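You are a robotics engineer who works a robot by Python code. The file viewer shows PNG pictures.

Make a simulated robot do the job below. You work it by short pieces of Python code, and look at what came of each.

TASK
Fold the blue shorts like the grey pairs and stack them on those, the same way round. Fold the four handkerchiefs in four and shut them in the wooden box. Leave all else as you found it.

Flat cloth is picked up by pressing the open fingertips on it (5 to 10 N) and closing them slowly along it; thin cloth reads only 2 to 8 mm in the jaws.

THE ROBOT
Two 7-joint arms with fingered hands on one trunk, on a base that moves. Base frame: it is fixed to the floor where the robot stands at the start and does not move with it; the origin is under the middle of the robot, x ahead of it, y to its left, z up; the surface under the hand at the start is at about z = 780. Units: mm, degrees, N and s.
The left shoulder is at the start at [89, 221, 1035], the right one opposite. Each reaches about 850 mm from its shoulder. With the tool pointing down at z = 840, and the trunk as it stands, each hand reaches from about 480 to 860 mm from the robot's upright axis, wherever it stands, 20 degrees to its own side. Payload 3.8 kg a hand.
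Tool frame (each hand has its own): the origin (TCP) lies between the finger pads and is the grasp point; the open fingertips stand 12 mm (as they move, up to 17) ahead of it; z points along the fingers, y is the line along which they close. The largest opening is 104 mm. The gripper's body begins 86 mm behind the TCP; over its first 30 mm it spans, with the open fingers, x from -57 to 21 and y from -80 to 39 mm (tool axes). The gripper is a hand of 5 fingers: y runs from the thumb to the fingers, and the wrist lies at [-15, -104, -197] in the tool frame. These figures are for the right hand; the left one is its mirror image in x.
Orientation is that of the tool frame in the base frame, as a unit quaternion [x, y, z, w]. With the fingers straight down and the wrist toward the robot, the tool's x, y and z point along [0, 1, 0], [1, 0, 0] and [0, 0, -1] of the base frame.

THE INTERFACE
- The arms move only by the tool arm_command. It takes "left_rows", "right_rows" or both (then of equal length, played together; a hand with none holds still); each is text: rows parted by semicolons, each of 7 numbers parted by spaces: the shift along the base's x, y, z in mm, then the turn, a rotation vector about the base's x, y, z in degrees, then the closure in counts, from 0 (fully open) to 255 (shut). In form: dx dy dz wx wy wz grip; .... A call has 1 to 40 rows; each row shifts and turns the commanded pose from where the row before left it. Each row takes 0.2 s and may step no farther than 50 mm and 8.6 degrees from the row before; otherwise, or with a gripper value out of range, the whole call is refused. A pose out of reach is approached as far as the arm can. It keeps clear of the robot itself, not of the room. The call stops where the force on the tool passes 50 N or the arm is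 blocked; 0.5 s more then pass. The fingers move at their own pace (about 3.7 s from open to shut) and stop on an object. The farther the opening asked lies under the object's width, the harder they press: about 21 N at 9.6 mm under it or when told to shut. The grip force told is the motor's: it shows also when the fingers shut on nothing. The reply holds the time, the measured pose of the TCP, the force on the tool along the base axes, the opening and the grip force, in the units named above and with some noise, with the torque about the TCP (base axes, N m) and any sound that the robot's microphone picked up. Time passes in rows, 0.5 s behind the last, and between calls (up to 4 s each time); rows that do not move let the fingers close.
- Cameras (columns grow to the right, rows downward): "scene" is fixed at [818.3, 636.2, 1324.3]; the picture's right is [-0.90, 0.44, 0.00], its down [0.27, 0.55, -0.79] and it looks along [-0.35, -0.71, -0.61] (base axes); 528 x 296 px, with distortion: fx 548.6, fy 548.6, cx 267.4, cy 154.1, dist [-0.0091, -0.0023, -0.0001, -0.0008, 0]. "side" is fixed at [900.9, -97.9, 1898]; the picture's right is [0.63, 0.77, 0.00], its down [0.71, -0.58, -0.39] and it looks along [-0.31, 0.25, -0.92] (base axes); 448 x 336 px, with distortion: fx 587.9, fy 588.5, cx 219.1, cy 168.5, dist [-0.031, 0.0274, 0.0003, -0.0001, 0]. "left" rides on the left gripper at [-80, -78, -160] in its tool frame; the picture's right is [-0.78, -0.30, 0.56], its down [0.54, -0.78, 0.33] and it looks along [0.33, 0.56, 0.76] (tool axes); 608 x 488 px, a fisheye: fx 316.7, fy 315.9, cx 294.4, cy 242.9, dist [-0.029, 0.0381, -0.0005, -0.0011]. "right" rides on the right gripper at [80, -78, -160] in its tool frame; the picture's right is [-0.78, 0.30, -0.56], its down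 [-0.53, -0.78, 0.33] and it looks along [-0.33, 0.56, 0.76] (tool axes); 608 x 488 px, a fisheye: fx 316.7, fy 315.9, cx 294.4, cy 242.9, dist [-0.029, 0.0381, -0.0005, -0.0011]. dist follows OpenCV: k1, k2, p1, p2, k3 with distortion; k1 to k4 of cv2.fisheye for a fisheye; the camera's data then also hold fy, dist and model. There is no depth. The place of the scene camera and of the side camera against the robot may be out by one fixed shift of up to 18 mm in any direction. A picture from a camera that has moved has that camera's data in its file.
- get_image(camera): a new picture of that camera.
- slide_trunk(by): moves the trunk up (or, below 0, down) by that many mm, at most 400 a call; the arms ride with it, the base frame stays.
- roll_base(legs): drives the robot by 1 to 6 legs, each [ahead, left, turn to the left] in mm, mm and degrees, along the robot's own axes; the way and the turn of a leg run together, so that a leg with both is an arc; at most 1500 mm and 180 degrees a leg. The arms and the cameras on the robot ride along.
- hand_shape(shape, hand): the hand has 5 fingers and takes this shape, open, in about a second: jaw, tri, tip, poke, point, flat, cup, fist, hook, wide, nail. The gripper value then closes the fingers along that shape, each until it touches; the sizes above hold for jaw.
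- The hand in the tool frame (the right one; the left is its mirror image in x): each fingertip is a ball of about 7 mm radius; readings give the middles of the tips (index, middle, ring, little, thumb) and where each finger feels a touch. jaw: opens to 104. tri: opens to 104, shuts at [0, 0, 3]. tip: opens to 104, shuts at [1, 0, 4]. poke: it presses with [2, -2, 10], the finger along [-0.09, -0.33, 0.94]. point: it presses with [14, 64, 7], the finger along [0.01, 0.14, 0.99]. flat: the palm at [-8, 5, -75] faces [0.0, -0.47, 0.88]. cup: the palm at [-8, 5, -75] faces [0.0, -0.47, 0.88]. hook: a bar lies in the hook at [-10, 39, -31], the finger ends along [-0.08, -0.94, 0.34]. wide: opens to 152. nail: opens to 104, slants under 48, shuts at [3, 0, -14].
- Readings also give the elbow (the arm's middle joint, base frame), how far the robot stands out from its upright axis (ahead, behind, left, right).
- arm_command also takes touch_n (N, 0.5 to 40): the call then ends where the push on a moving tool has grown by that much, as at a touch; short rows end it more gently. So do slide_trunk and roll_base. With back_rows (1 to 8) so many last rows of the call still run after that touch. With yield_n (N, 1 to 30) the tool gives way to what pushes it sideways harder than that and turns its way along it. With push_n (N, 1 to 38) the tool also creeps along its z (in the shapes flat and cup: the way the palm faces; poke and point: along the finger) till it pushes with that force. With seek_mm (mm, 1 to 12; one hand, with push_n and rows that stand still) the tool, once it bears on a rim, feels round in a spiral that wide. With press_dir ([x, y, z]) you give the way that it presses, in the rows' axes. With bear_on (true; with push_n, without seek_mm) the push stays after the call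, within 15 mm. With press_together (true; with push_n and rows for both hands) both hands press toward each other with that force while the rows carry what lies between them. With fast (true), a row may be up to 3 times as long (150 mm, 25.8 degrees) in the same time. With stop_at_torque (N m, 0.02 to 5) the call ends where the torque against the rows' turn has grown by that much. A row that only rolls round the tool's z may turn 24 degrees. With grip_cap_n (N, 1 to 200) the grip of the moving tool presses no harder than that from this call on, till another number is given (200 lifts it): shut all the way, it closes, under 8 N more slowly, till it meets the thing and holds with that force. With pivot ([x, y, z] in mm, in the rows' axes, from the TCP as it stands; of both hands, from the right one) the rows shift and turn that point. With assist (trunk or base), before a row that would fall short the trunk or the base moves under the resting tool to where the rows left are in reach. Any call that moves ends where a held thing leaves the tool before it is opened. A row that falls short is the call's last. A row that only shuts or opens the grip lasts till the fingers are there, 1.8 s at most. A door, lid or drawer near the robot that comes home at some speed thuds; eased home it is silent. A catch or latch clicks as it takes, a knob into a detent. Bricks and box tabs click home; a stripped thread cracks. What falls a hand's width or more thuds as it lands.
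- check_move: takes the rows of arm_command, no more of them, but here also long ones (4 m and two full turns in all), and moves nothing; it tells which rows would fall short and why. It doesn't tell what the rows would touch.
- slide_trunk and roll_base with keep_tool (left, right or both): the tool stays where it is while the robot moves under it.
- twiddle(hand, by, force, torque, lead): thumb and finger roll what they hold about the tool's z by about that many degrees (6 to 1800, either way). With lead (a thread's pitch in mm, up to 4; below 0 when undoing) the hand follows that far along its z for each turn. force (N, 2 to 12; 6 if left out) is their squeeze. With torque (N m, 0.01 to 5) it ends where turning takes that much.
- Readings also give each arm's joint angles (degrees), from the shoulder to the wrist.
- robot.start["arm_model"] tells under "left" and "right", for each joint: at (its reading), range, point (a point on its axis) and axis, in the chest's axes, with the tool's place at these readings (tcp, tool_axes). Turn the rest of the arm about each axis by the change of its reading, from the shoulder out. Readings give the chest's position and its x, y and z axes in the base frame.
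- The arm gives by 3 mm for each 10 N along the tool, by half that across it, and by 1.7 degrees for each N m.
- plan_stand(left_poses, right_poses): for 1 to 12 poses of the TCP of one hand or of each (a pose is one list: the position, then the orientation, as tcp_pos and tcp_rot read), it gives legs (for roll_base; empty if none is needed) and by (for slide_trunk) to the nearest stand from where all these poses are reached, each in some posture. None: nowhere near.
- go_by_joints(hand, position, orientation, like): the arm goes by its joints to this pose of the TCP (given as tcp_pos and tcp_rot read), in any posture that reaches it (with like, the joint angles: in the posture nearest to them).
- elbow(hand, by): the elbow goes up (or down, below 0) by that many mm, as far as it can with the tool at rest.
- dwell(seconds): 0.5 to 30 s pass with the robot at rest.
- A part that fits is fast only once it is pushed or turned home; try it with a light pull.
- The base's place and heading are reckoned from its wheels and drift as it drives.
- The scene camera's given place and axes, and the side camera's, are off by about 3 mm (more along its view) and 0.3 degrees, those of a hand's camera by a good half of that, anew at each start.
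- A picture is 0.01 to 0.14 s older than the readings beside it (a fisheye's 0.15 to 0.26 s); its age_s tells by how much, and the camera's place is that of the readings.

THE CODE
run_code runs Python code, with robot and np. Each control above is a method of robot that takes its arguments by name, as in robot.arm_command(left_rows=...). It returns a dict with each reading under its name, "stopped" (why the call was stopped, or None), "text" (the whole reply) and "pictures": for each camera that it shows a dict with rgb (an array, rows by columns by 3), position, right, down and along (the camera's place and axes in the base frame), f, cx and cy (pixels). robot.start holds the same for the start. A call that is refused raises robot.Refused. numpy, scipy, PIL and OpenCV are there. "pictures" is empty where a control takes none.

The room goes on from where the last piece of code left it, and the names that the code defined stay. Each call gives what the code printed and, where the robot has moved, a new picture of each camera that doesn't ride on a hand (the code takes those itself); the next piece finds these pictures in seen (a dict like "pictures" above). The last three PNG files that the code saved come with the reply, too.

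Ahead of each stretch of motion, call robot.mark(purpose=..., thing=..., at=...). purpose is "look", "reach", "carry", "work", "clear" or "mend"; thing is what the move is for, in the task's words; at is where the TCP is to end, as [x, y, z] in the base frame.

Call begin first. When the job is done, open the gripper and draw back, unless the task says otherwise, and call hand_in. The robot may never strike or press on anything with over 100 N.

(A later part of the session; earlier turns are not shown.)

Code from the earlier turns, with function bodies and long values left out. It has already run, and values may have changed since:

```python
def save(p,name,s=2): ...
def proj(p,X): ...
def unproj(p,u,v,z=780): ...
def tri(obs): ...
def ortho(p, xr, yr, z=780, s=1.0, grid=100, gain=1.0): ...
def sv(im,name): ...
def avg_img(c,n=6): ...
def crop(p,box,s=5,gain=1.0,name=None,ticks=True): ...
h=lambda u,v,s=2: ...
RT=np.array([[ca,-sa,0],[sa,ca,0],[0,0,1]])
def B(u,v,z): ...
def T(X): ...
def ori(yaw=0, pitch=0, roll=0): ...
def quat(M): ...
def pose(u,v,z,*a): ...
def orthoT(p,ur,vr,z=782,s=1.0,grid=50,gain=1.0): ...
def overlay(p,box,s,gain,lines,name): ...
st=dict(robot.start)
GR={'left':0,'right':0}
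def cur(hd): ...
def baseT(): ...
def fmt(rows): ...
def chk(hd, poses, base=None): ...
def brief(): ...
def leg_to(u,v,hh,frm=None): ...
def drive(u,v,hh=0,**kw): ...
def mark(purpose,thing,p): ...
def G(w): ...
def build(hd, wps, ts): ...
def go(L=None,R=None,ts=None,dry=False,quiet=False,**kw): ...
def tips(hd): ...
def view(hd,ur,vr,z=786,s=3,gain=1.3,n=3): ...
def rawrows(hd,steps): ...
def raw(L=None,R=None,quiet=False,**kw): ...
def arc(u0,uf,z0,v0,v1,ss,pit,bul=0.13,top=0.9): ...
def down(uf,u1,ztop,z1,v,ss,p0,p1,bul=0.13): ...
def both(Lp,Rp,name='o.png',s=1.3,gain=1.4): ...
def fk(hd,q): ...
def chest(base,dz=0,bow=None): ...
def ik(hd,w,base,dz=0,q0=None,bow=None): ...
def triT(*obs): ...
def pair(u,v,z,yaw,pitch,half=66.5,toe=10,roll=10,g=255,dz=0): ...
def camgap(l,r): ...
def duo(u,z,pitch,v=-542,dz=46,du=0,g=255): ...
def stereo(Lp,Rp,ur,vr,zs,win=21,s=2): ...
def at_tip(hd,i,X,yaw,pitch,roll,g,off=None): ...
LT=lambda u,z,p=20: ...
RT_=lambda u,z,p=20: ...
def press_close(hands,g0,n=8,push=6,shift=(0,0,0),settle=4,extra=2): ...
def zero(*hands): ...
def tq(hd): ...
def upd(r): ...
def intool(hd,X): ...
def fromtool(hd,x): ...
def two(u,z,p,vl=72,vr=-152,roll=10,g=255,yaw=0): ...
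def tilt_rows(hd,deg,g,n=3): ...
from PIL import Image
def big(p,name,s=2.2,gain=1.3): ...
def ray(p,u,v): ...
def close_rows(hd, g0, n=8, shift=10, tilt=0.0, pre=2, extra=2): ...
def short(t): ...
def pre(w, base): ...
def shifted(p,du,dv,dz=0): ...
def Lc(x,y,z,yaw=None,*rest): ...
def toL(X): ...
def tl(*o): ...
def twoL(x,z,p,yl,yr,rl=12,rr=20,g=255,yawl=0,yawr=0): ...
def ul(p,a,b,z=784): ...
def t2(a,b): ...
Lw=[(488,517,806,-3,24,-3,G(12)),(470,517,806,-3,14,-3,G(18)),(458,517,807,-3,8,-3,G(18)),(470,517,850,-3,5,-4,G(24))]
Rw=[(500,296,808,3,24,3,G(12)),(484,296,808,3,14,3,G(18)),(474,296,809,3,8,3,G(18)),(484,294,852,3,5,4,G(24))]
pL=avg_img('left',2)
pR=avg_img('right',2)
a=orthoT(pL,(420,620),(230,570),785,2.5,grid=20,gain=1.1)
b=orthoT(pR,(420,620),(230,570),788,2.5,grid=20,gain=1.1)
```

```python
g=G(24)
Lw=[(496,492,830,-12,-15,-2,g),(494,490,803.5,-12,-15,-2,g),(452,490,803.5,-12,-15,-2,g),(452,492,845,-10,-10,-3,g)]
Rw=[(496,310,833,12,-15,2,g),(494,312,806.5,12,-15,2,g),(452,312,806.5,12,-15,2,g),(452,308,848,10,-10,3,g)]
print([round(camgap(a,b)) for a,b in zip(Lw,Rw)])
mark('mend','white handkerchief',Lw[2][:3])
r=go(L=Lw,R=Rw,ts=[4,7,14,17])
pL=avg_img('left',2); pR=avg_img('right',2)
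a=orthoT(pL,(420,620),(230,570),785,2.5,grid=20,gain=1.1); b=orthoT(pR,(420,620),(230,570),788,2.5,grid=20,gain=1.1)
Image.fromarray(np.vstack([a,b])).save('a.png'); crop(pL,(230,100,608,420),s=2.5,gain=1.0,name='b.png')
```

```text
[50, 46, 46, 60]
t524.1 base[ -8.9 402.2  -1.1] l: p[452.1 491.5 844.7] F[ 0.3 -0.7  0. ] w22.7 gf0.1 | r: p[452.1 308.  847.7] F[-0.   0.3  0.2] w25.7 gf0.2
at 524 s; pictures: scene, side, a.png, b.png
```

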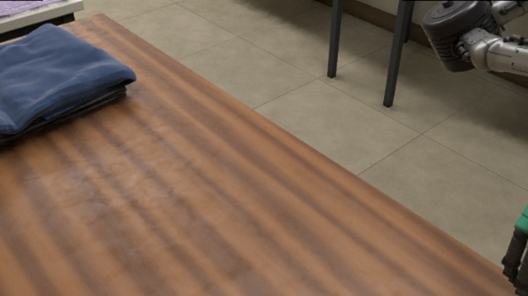

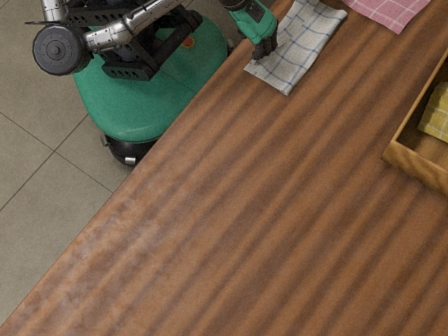

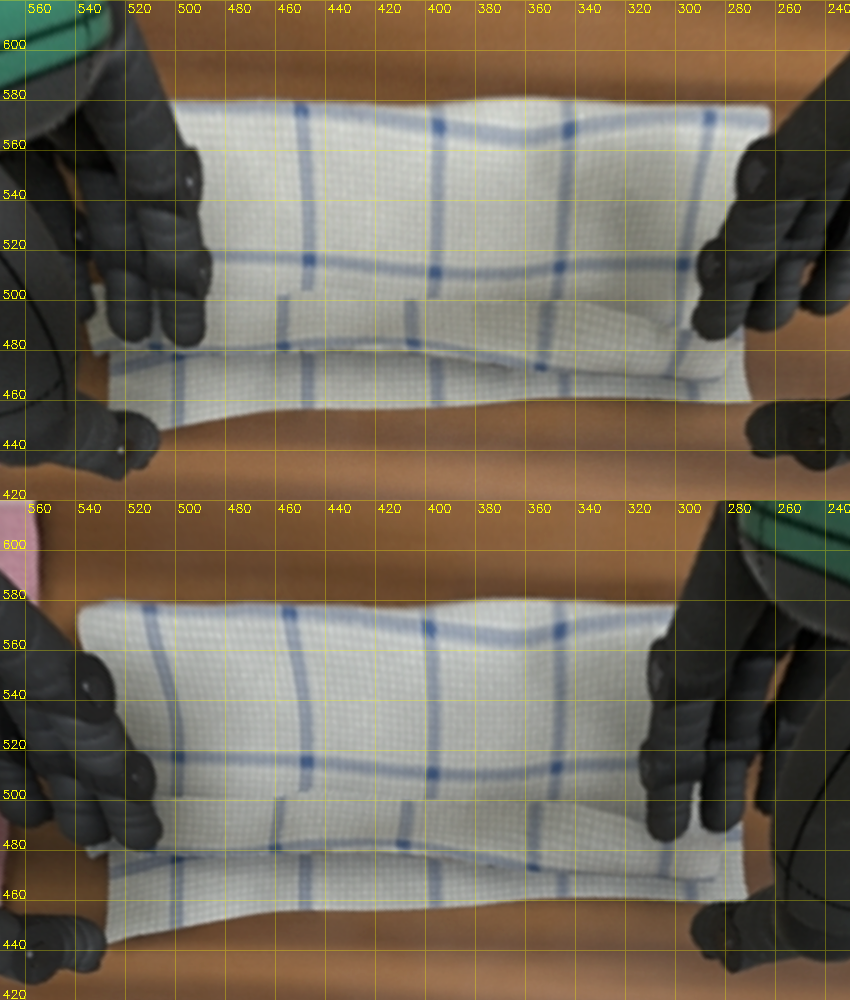

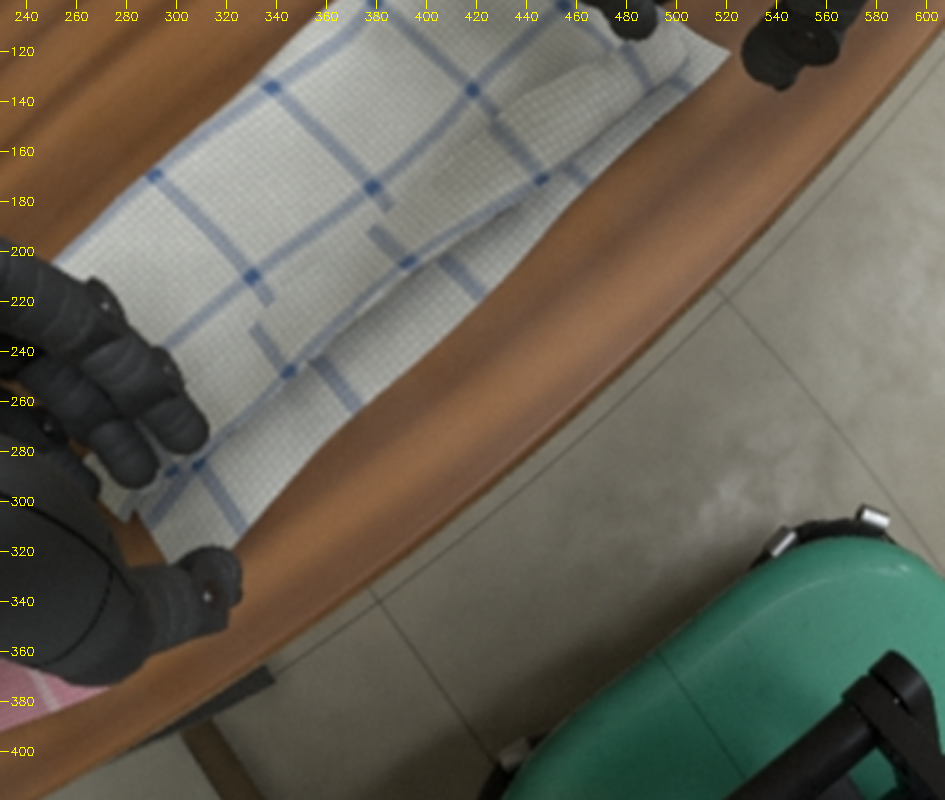

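```python
def gap_ok(Lw,Rw,m=58):
    gs=[round(camgap(a,b)) for a,b in zip(Lw,Rw)]; print('camgap',gs); assert min(gs)>=m
g=G(24)
Lw=[(508,487,822,-12,-2.2,-5,g),(513,485,799,-12,-2.2,-5,g)]
Rw=[(500,311,825,12,-1.4,5,g),(505,313,802,12,-1.4,5,g)]
gap_ok(Lw,Rw)
mark('mend','white handkerchief',Lw[1][:3])
r=go(L=Lw,R=Rw,ts=[5,8])
zero('left','right')
r=raw(L=[(0,0,0,g)]*5,R=[(0,0,0,g)]*5,push_n=5,press_dir=[0,0,-1]); print(tq('left')); print(tq('right'))
pL,a=view('left',(440,560),(420,550),z=786,s=5,gain=1.1); pR,b=view('right',(440,560),(250,380),z=788,s=5,gain=1.1)
Image.fromarray(np.hstack([a,b])).save('a.png')
```

```text
camgap [78, 74]
t526.2 base[ -8.9 402.2  -1.1] l: p[513.1 484.7 797.8] F[-0.2 -0.6 -0.1] w22.7 gf0.0 | r: p[504.9 313.  801.3] F[-0.3  0.4  0.3] w25.7 gf0.0  
t527.8 base[ -8.8 402.2  -1.1] l: p[513.  484.3 793.9] F[ 0.3 -0.2  4.2] w24.0 gf0.0 | r: p[505.4 313.  796.4] F[1.  0.6 4.8] w24.3 gf4.1  
Fz=-4.3 Fy=0.2 bears at y=23 x=-15 touch=None
Fz=-4.5 Fy=1.2 bears at y=9 x=-17 touch=None
at 528 s; pictures: scene, side, a.png
```

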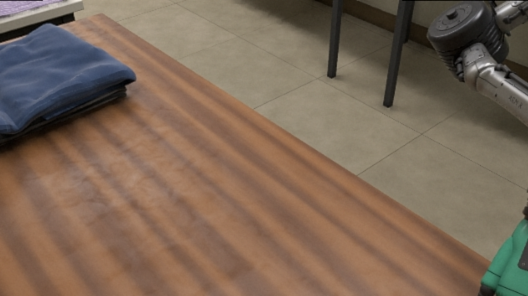

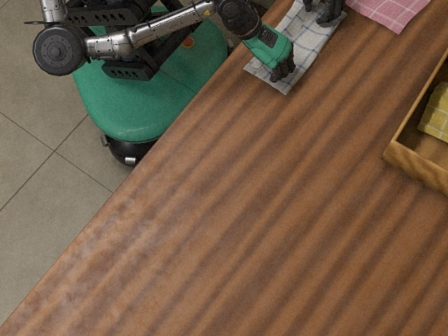

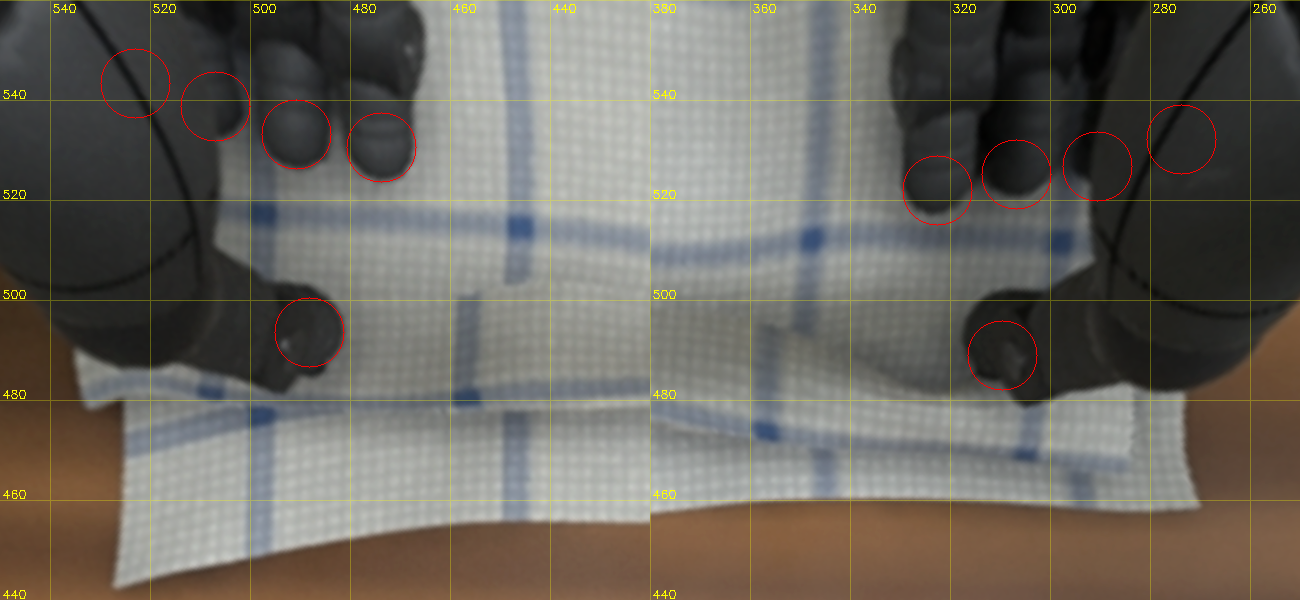

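```python
def spread_rows(hd,w0,w1,n,tilt0,tilt1):
    p,M=cur(hd); y=M[:,1].copy(); y[2]=0; y/=np.linalg.norm(y); ax=np.cross(y,[0,0,1.])
    rows=[[0,0,0]+list(RT@ax*tilt0)+[G(w0)]]
    for w in np.linspace(w0,w1,n+1)[1:]: rows.append(list(RT@(-y*(w1-w0)/2/n))+list(RT@ax*tilt1/n)+[G(w)])
    return rows+[[0,0,0,0,0,0,G(w1)]]
rl=spread_rows('left',24,68,10,1.0,0.3); rr=spread_rows('right',24,64,10,0.0,0.5)
r=upd(robot.arm_command(left_rows=fmt(rl),right_rows=fmt(rr),push_n=5,press_dir=[0,0,-1])); GR['left']=G(68); GR['right']=G(64); brief(); print(tq('left')); print(tq('right'))
pL=avg_img('left',2); pR=avg_img('right',2)
a=orthoT(pL,(420,620),(230,570),785,2.5,grid=20,gain=1.1); b=orthoT(pR,(420,620),(230,570),788,2.5,grid=20,gain=1.1)
Image.fromarray(np.vstack([a,b])).save('a.png'); crop(pL,(230,100,608,420),s=2.5,gain=1.0,name='b.png')
```

```text
t531.0 base[ -8.8 402.2  -1.1] l: p[491.5 484.  794.4] F[0.6 0.  5.2] w70.5 gf0.0 | r: p[486.8 304.9 796.9] F[-1.1  0.5  5.2] w65.9 gf5.3  
Fz=-5.3 Fy=0.6 bears at y=45 x=-5 touch=None
Fz=-4.9 Fy=-0.8 bears at y=38 x=-13 touch=None
at 532 s; pictures: scene, side, a.png, b.png
```

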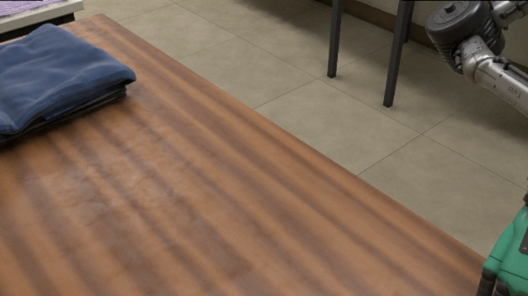

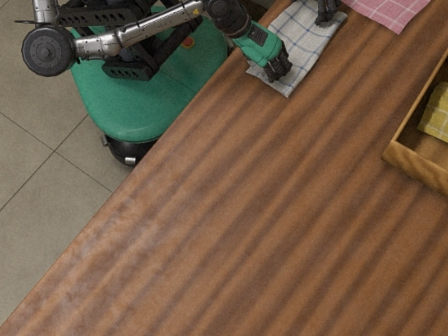

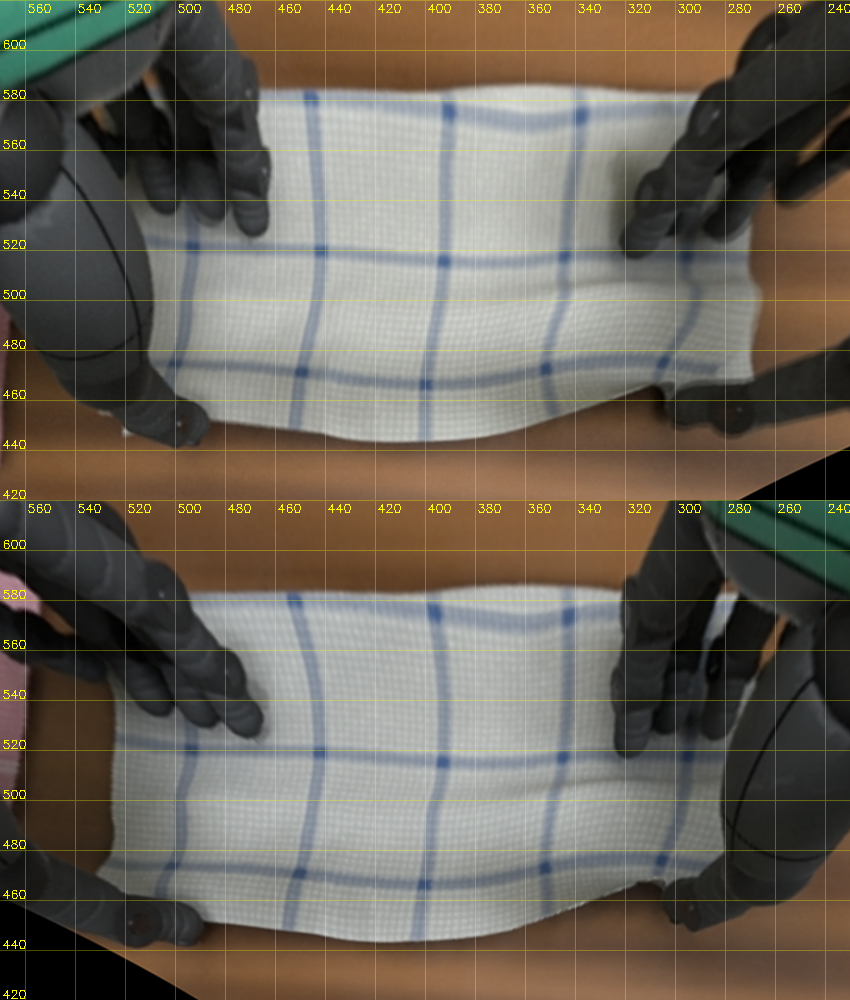

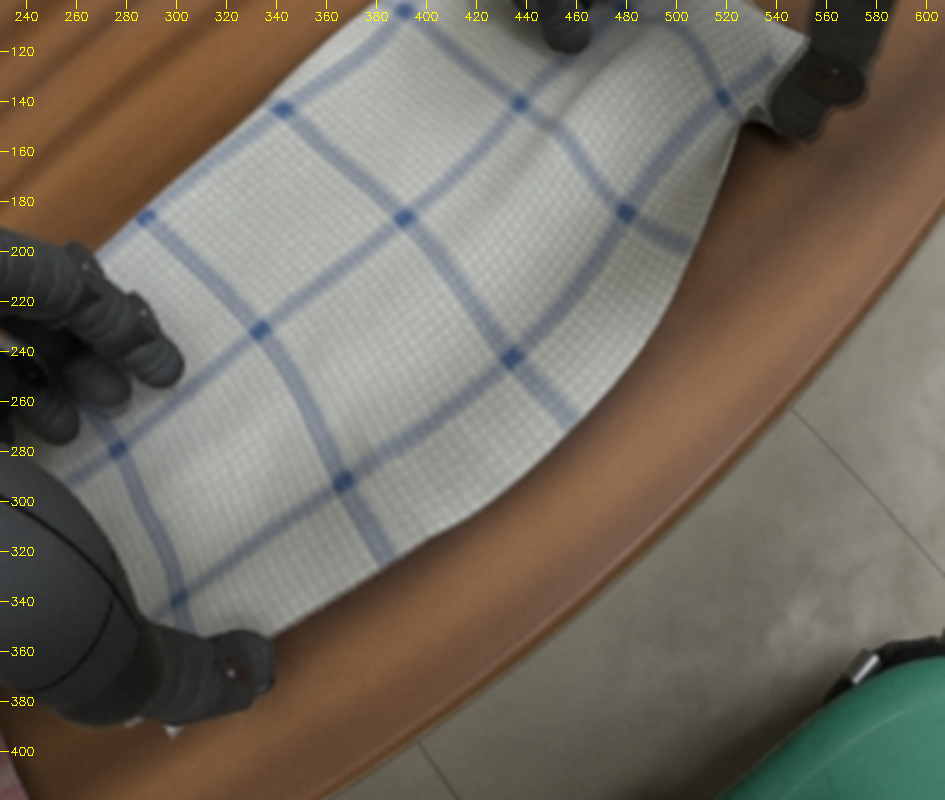

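```python
Lw=[(491,484,830,-14,0,-5,G(66)),(505,420,880,-50,0,-2,G(50)),(515,320,858,-90,-1,0,G(38))]
Rw=[(487,302,835,14,0,8,G(62)),(480,170,920,18,0,20,G(45)),(490,60,960,20,0,25,G(36))]
gap_ok(Lw,Rw)
mark('reach','white handkerchief',(515,295,793))
r=go(L=Lw,R=Rw,ts=[3,9,16])
pL,a=view('left',(420,620),(230,450),z=785,s=4.5,gain=1.1); Image.fromarray(a).save('a.png')
pR=avg_img('right',3); big(pR,'b.png',1.5,1.1)
pS=avg_img('side',3); crop(pS,(220,0,370,110),s=6,gain=1.1,name='c.png')
```

```text
camgap [101, 272, 377]
t535.5 base[ -8.9 402.2  -1.1] l: p[514.1 320.  854.4] F[0.4 0.1 0.2] w39.4 gf0.2 | r: p[489.8  59.1 957.7] F[-0.2  0.3  0.4] w35.6 gf0.0
at 536 s; pictures: scene, side, a.png, b.png, c.png
```

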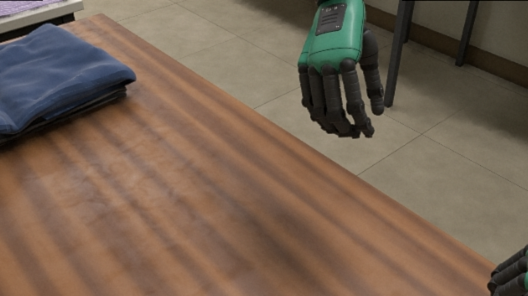

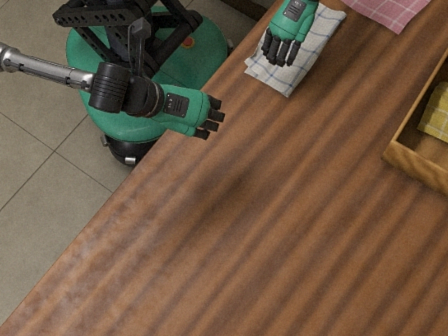

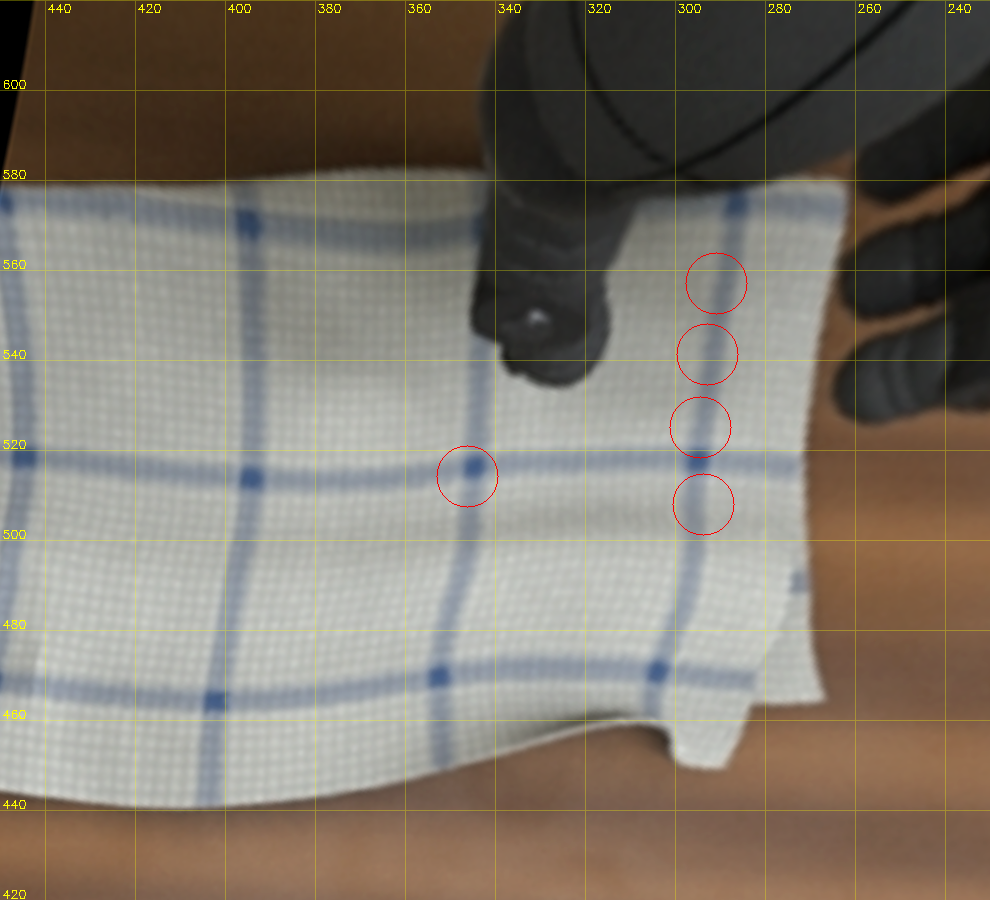

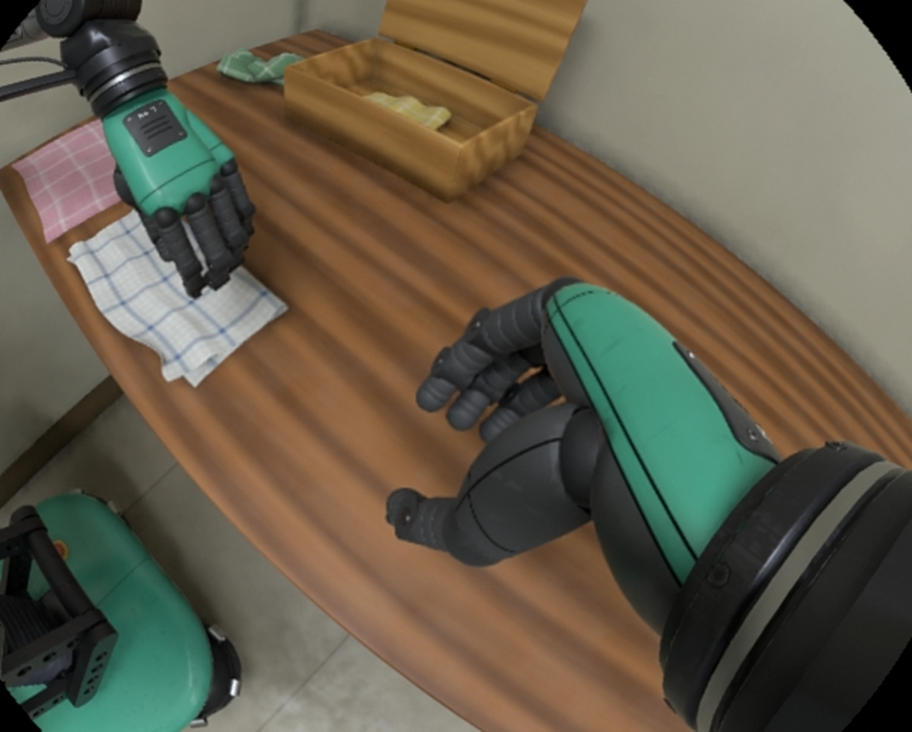

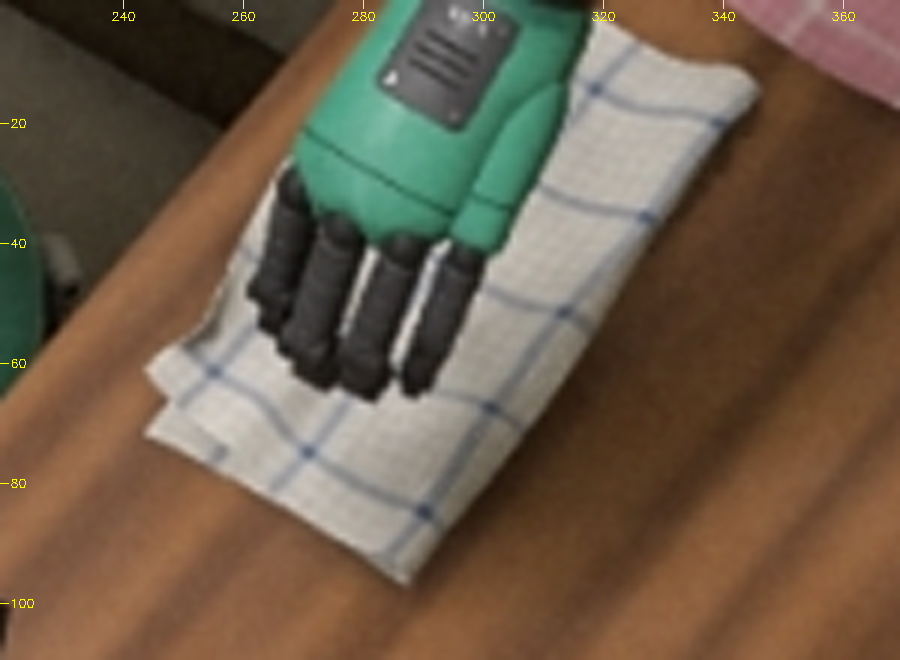

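```python
g=G(36)
mark('reach','white handkerchief',(499,291,793))
r=go(L=[(500,293,822,-90,-1.7,2,g),(499,291,797.5,-90,-1.7,2,g)],ts=[4,8])
zero('left')
r=raw(L=[(0,0,0,g)]*5,push_n=9,press_dir=[0,0,-1]); print(tq('left')); print(tips('left'))
p,im=view('left',(440,590),(240,370),z=784,s=6,gain=1.15); Image.fromarray(im).save('a.png')
```

```text
t537.4 base[ -8.9 402.2  -1.1] l: p[499.4 291.3 797.9] F[ 0.2 -0.4  0. ] w37.5 gf0.1 | r: p[490.4  59.  957.1] F[-0.3  0.3  0.3] w35.9 gf0.1  
t538.7 base[ -8.9 402.2  -1.1] l: p[499.4 289.6 791.6] F[ 1.3 -0.  10. ] w37.8 gf0.0 | r: p[489.6  59.  957.4] F[-0.   0.3  0.2] w35.9 gf0.0  
Fz=-9.9 Fy=-0.6 bears at y=23 x=-7 touch=[[-10.2, 24.9, 11.6], None, None, None, None]
[[493.6 265.6 787.7]
 [511.2 265.  787.1]
 [526.3 264.2 790.5]
 [542.9 261.  804.7]
 [499.2 315.8 789.8]]
at 539 s; pictures: scene, side, a.png
```

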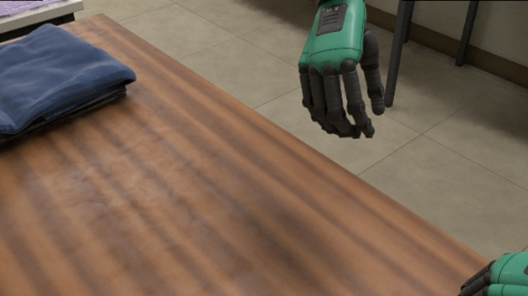

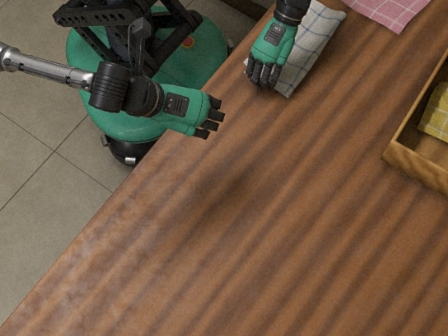

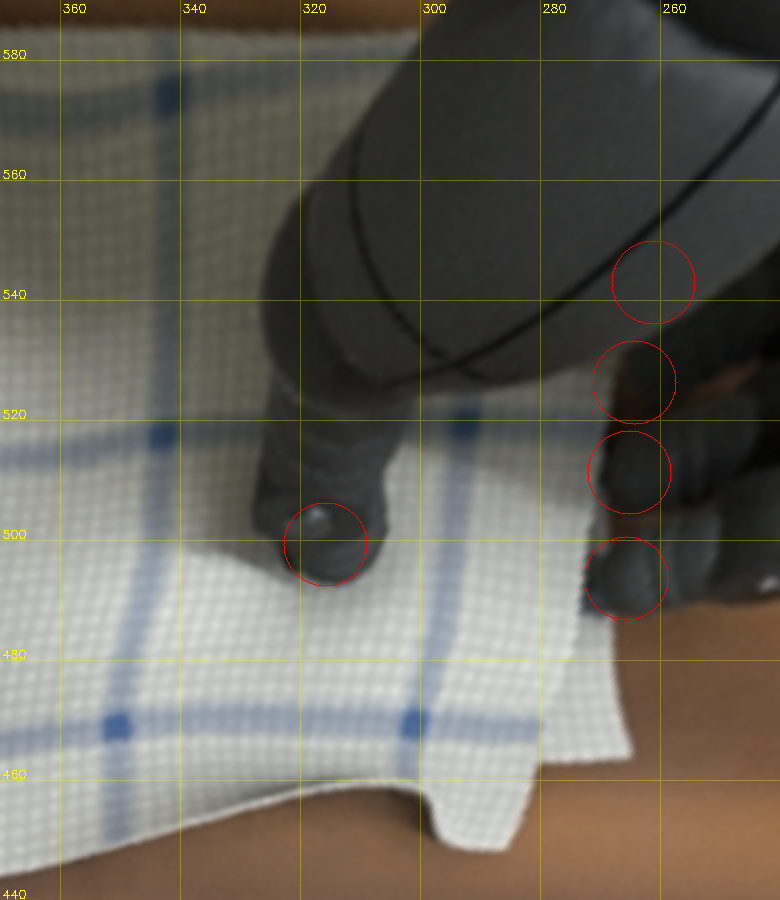

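```python
rows=close_rows('left',g,n=9,shift=18,tilt=0.5,pre=1)
p,M=cur('left'); y=M[:,1].copy(); y[2]=0; y/=np.linalg.norm(y); ax=np.cross(y,[0,0,1.])
for i in range(3,9): rows[i][3:6]=list(RT@ax*0.15)
r=upd(robot.arm_command(left_rows=fmt(rows),push_n=9,press_dir=[0,0,-1])); GR['left']=255; brief(); print(tq('left'))
mark('work','white handkerchief',(500,490,805))
r=go(L=[(499,328,846,-88,0,1,255)],ts=[4])
pL=avg_img('left',2); pR=avg_img('right',3); pS=avg_img('side',3)
crop(pL,(200,190,440,430),s=4,gain=1.1,name='a.png'); crop(pR,(50,120,220,290),s=5,gain=1.2,name='b.png'); crop(pS,(220,0,370,110),s=6,gain=1.1,name='c.png')
```

```text
t541.0 base[ -8.9 402.3  -1.1] l: p[497.1 300.4 791.5] F[ 0.4 -1.1  1.6] w6.8 gf18.1 | r: p[490.4  59.2 957.3] F[-0.2  0.1  0.4] w35.9 gf0.1 STOP: stopped in row 9 (left hand): the held thing left the tool; the commanded pose is now the measured one
Fz=-1.6 Fy=0.8 bears at y=-10 x=31 touch=None
t542.4 base[ -8.9 402.2  -1.1] l: p[499.  327.9 845.5] F[-0.  -0.1 -0.4] w0.0 gf15.5 | r: p[490.3  59.  957.3] F[-0.3  0.3  0.5] w35.9 gf0.1
at 543 s; pictures: scene, side, a.png, b.png, c.png
```

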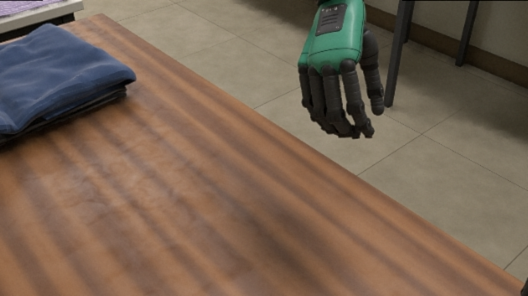

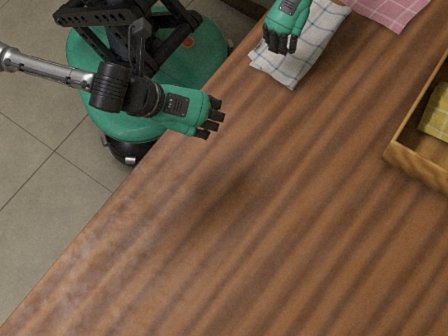

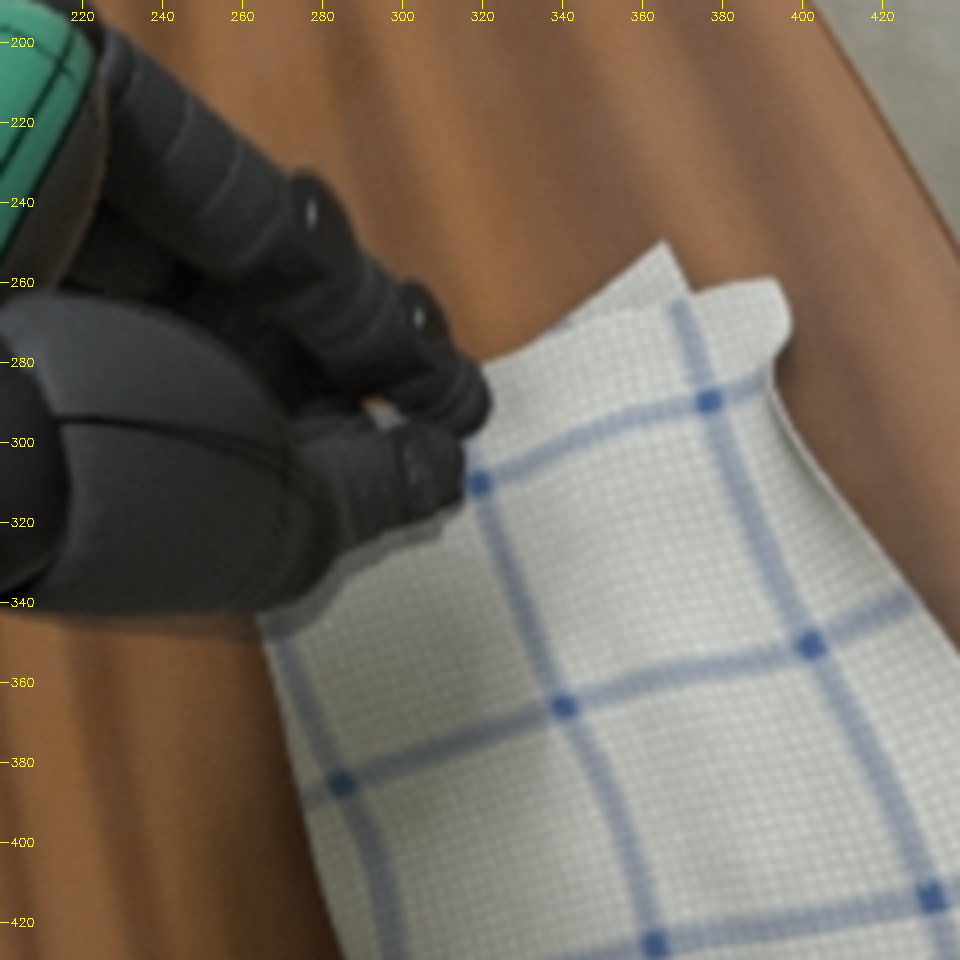

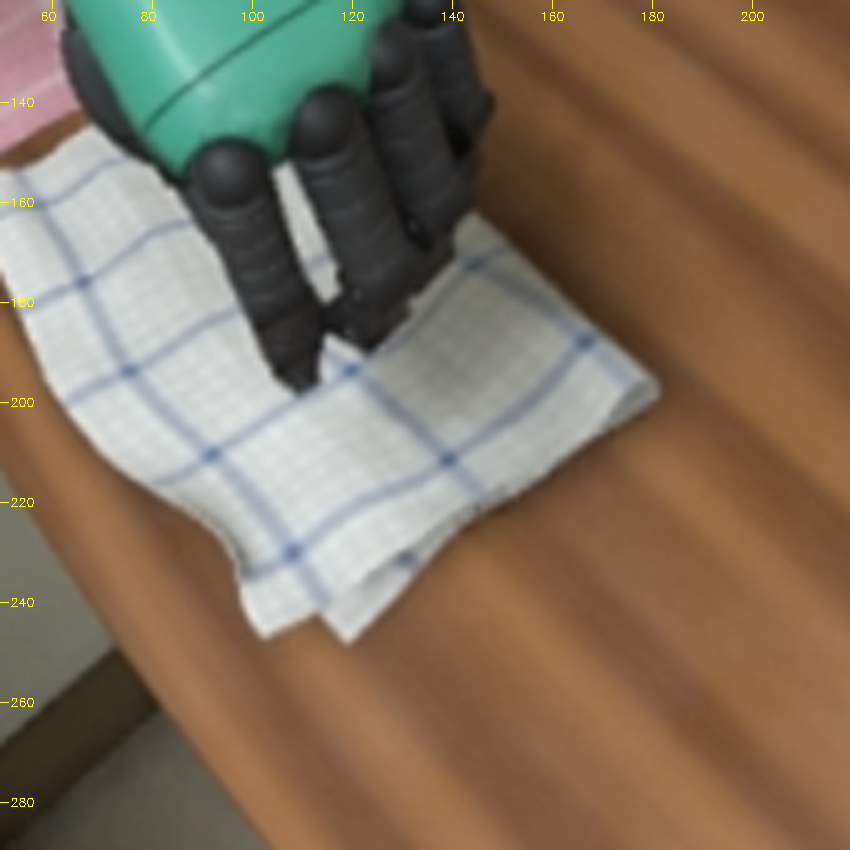

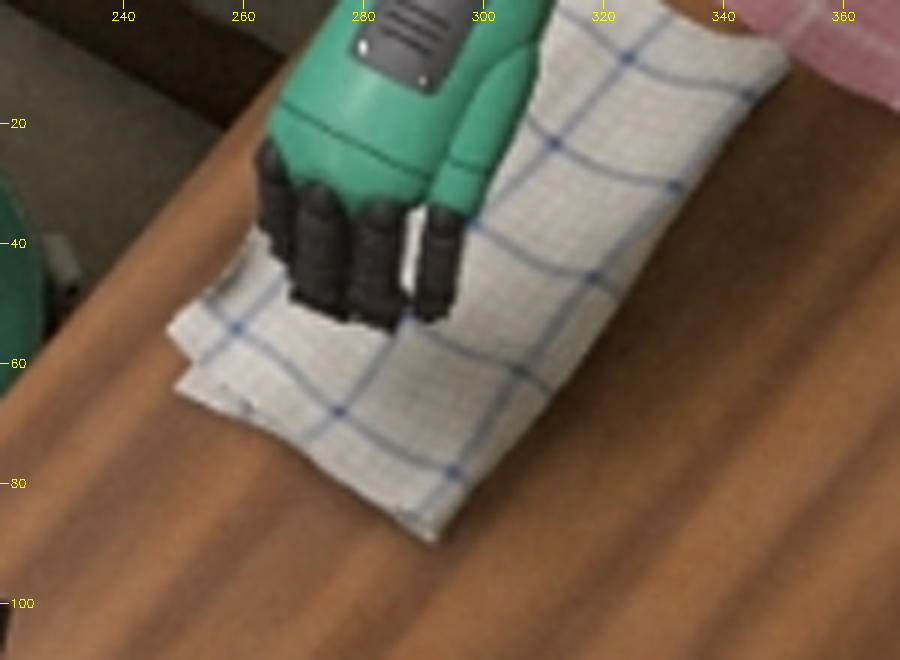

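```python
pL=avg_img('left',4); pR=avg_img('right',5)
a=orthoT(pL,(430,600),(250,400),785,5,grid=20,gain=1.15); b=orthoT(pR,(430,600),(250,400),786,5,grid=20,gain=1.15)
Image.fromarray(np.hstack([a,b])).save('a.png'); crop(pR,(90,170,190,260),s=10,gain=1.2,name='b.png')
for nm,a_,b_ in [('x near',(377,290),(108,230)),('x mid',(320,310),(139.5,211)),('x2 near',(402,351),(92,210)),('x2 mid',(341,366),(120,194)),('bot corner',(366,250),(119,248))]:
    print(nm,triT((pL,*a_),(pR,*b_)))
```

```text
x near (array([467.1, 322.9, 785.9]), array([0.6, 0.6]))
x mid (array([518.2, 314.6, 785.6]), array([1.7, 1.7]))
x2 near (array([467.8, 372.8, 785.5]), array([0.7, 0.7]))
x2 mid (array([515.8, 364.2, 785.7]), array([0.8, 0.8]))
bot corner (array([462.4, 288.2, 784.2]), array([0.8, 0.8]))
at 543 s; pictures: a.png, b.png
```

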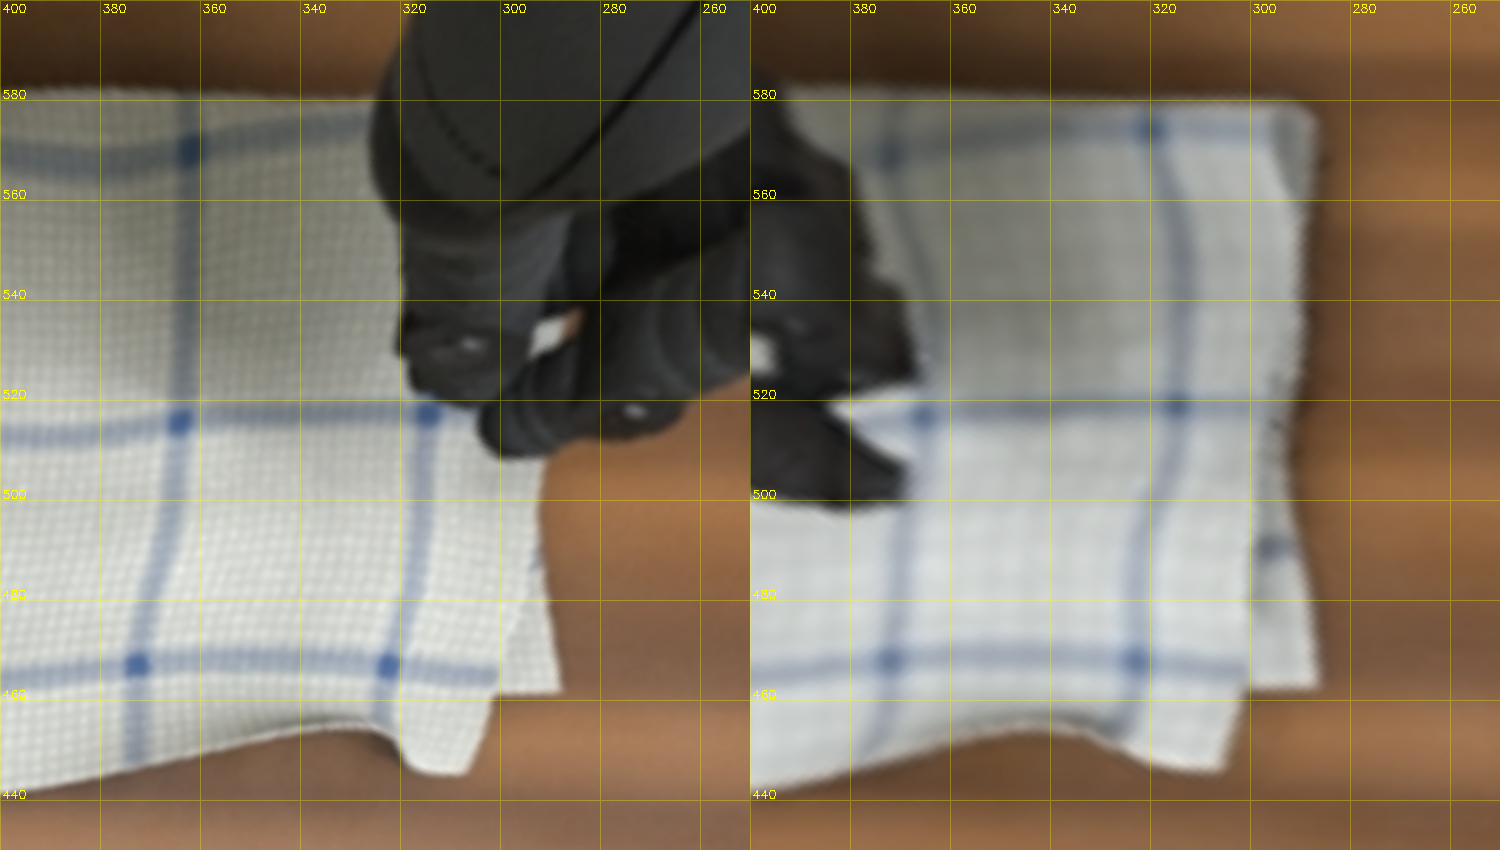

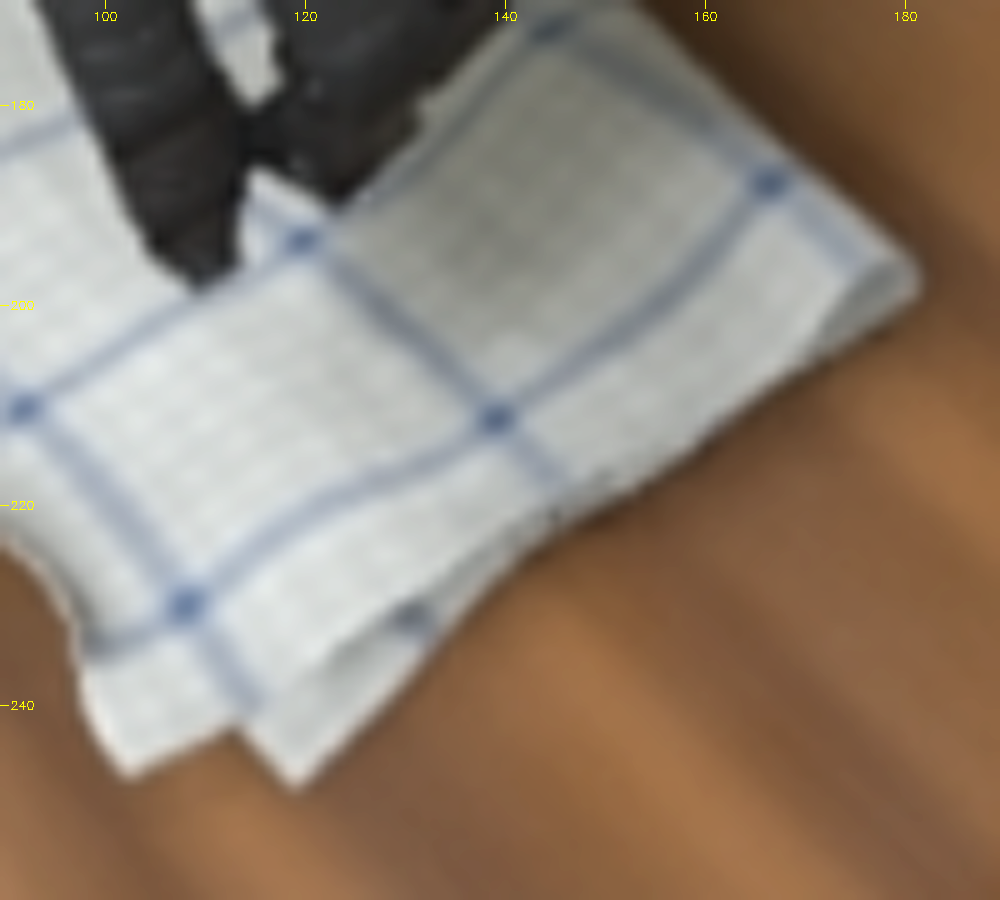

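```python
print(brief() if False else '')
print(cur('left') if True else '')
```

```text
(array([499. , 327.9, 845.5]), array([[ 1. ,  0.3,  0. ],
       [ 0.3, -1. ,  0. ],
       [ 0. ,  0. , -1. ]]))
at 543 s; pictures: none, as the robot has not moved
```

```python
ps=avg_img('side',3); pc=avg_img('scene',3)
big(ps,'a.png',2.4,1.1); big(pc,'b.png',2.2,1.1)
p,im=view('left',(410,620),(230,450),z=786,s=4,gain=1.2); sv(im,'c.png')
print(tips('left').round(0)); print(GR, baseT())
```

```text
[[492. 324. 842.]
 [512. 328. 842.]
 [527. 330. 845.]
 [540. 328. 858.]
 [502. 327. 843.]]
{'left': np.float64(255.0), 'right': np.float64(166.73076923076923)} (np.float64(-8.897167112931848), np.float64(402.23107838326536), -1.0999999999999996)
at 543 s; pictures: a.png, b.png, c.png
```

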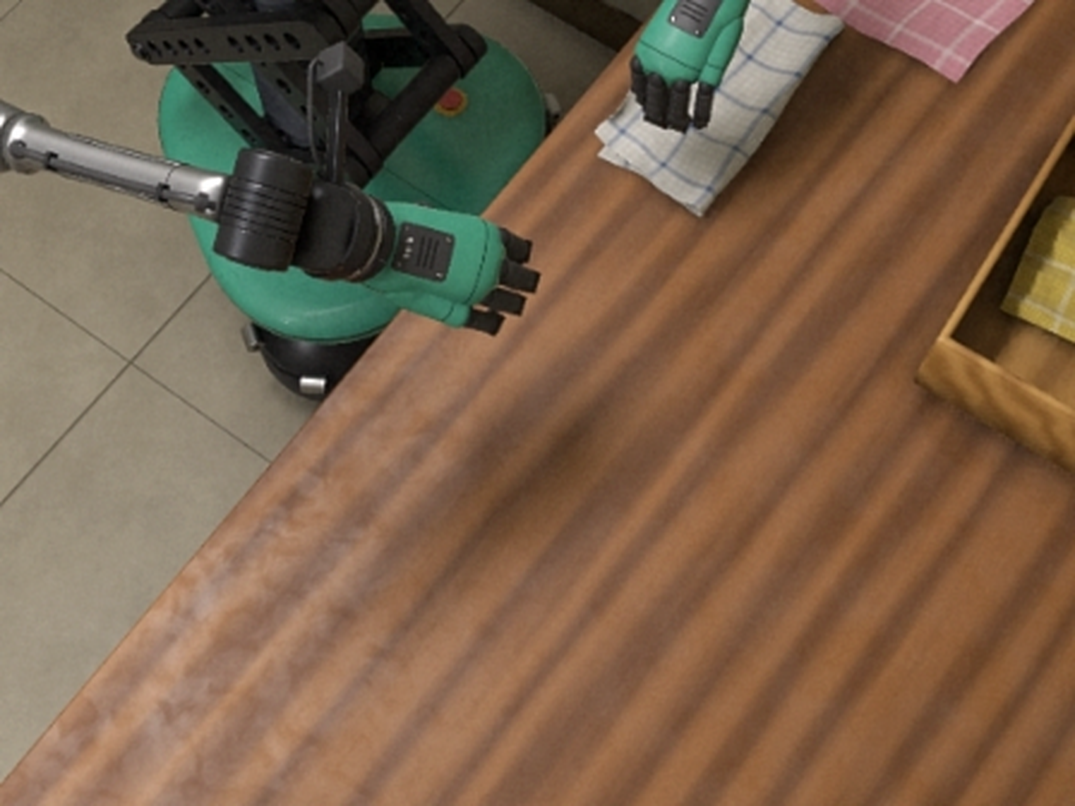

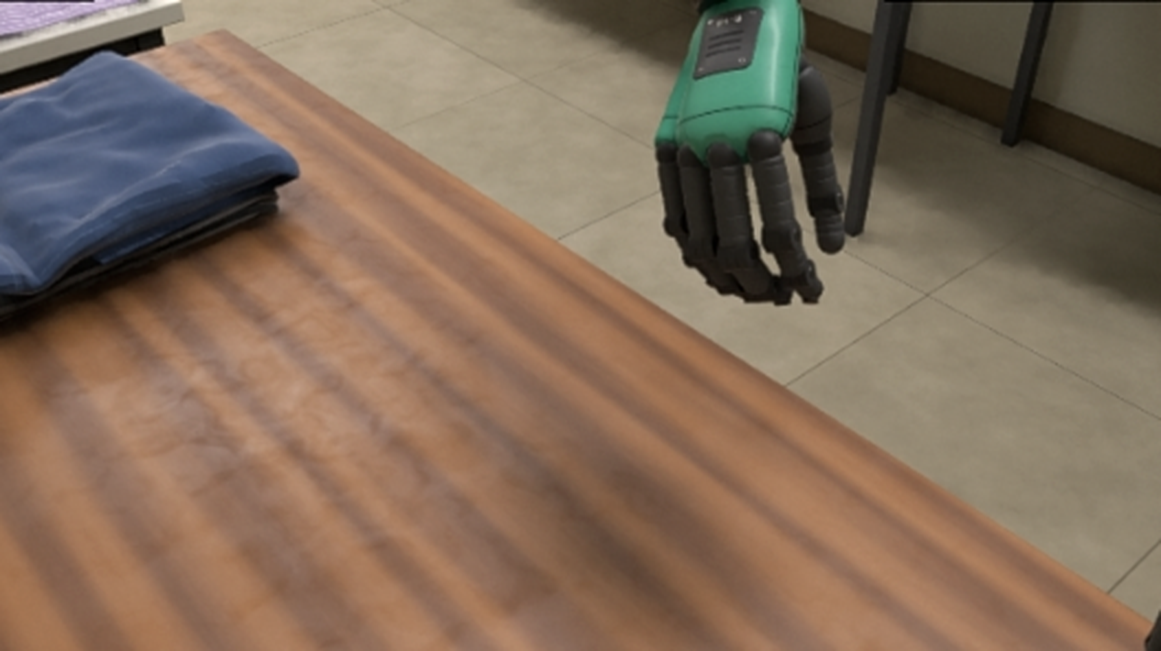

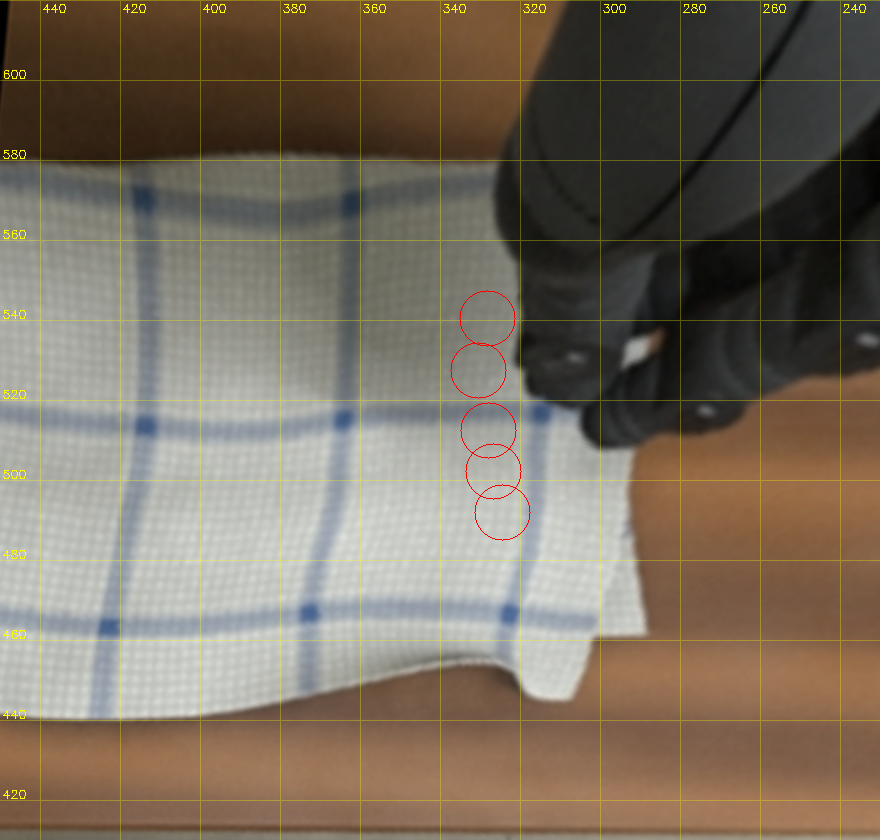

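```python
mark('mend','white handkerchief',(482,319,800))
go(L=(482,319,808,-89,-0.7,0,G(36)),ts=[8])
zero('left')
p,im=view('left',(430,600),(250,400),z=786,s=5,gain=1.2); sv(im,'c.png')
print(tips('left').round(1), np.round(st['left_fingertips'],1))
for pit in (26,35,42):
    print(pit, short(chk('left',[(482,420,865,-89,pit/2,0),(482,505,815,-89,pit,0)])))
```

```text
t545.1 base[ -8.9 402.2  -1.1] l: p[481.8 319.2 807.8] F[ 0.4 -0.4  0.1] w34.6 gf0.0 | r: p[490.3  59.  957.3] F[-0.1  0.3  0.5] w35.9 gf0.0  
[[476.8 294.4 803.6]
 [493.5 295.1 803.3]
 [510.1 294.6 807.6]
 [524.4 293.6 820.3]
 [481.  345.6 804.7]] [[ -5.6  24.7   3.8]
 [ 11.1  24.4   4.2]
 [ 27.7  25.2  -0.1]
 [ 42.   26.4 -12.8]
 [ -0.2 -26.4   3.5]]
26 every row is in reach
35 every row is in reach
42 every row is in reach
at 545 s; pictures: scene, side, c.png
```

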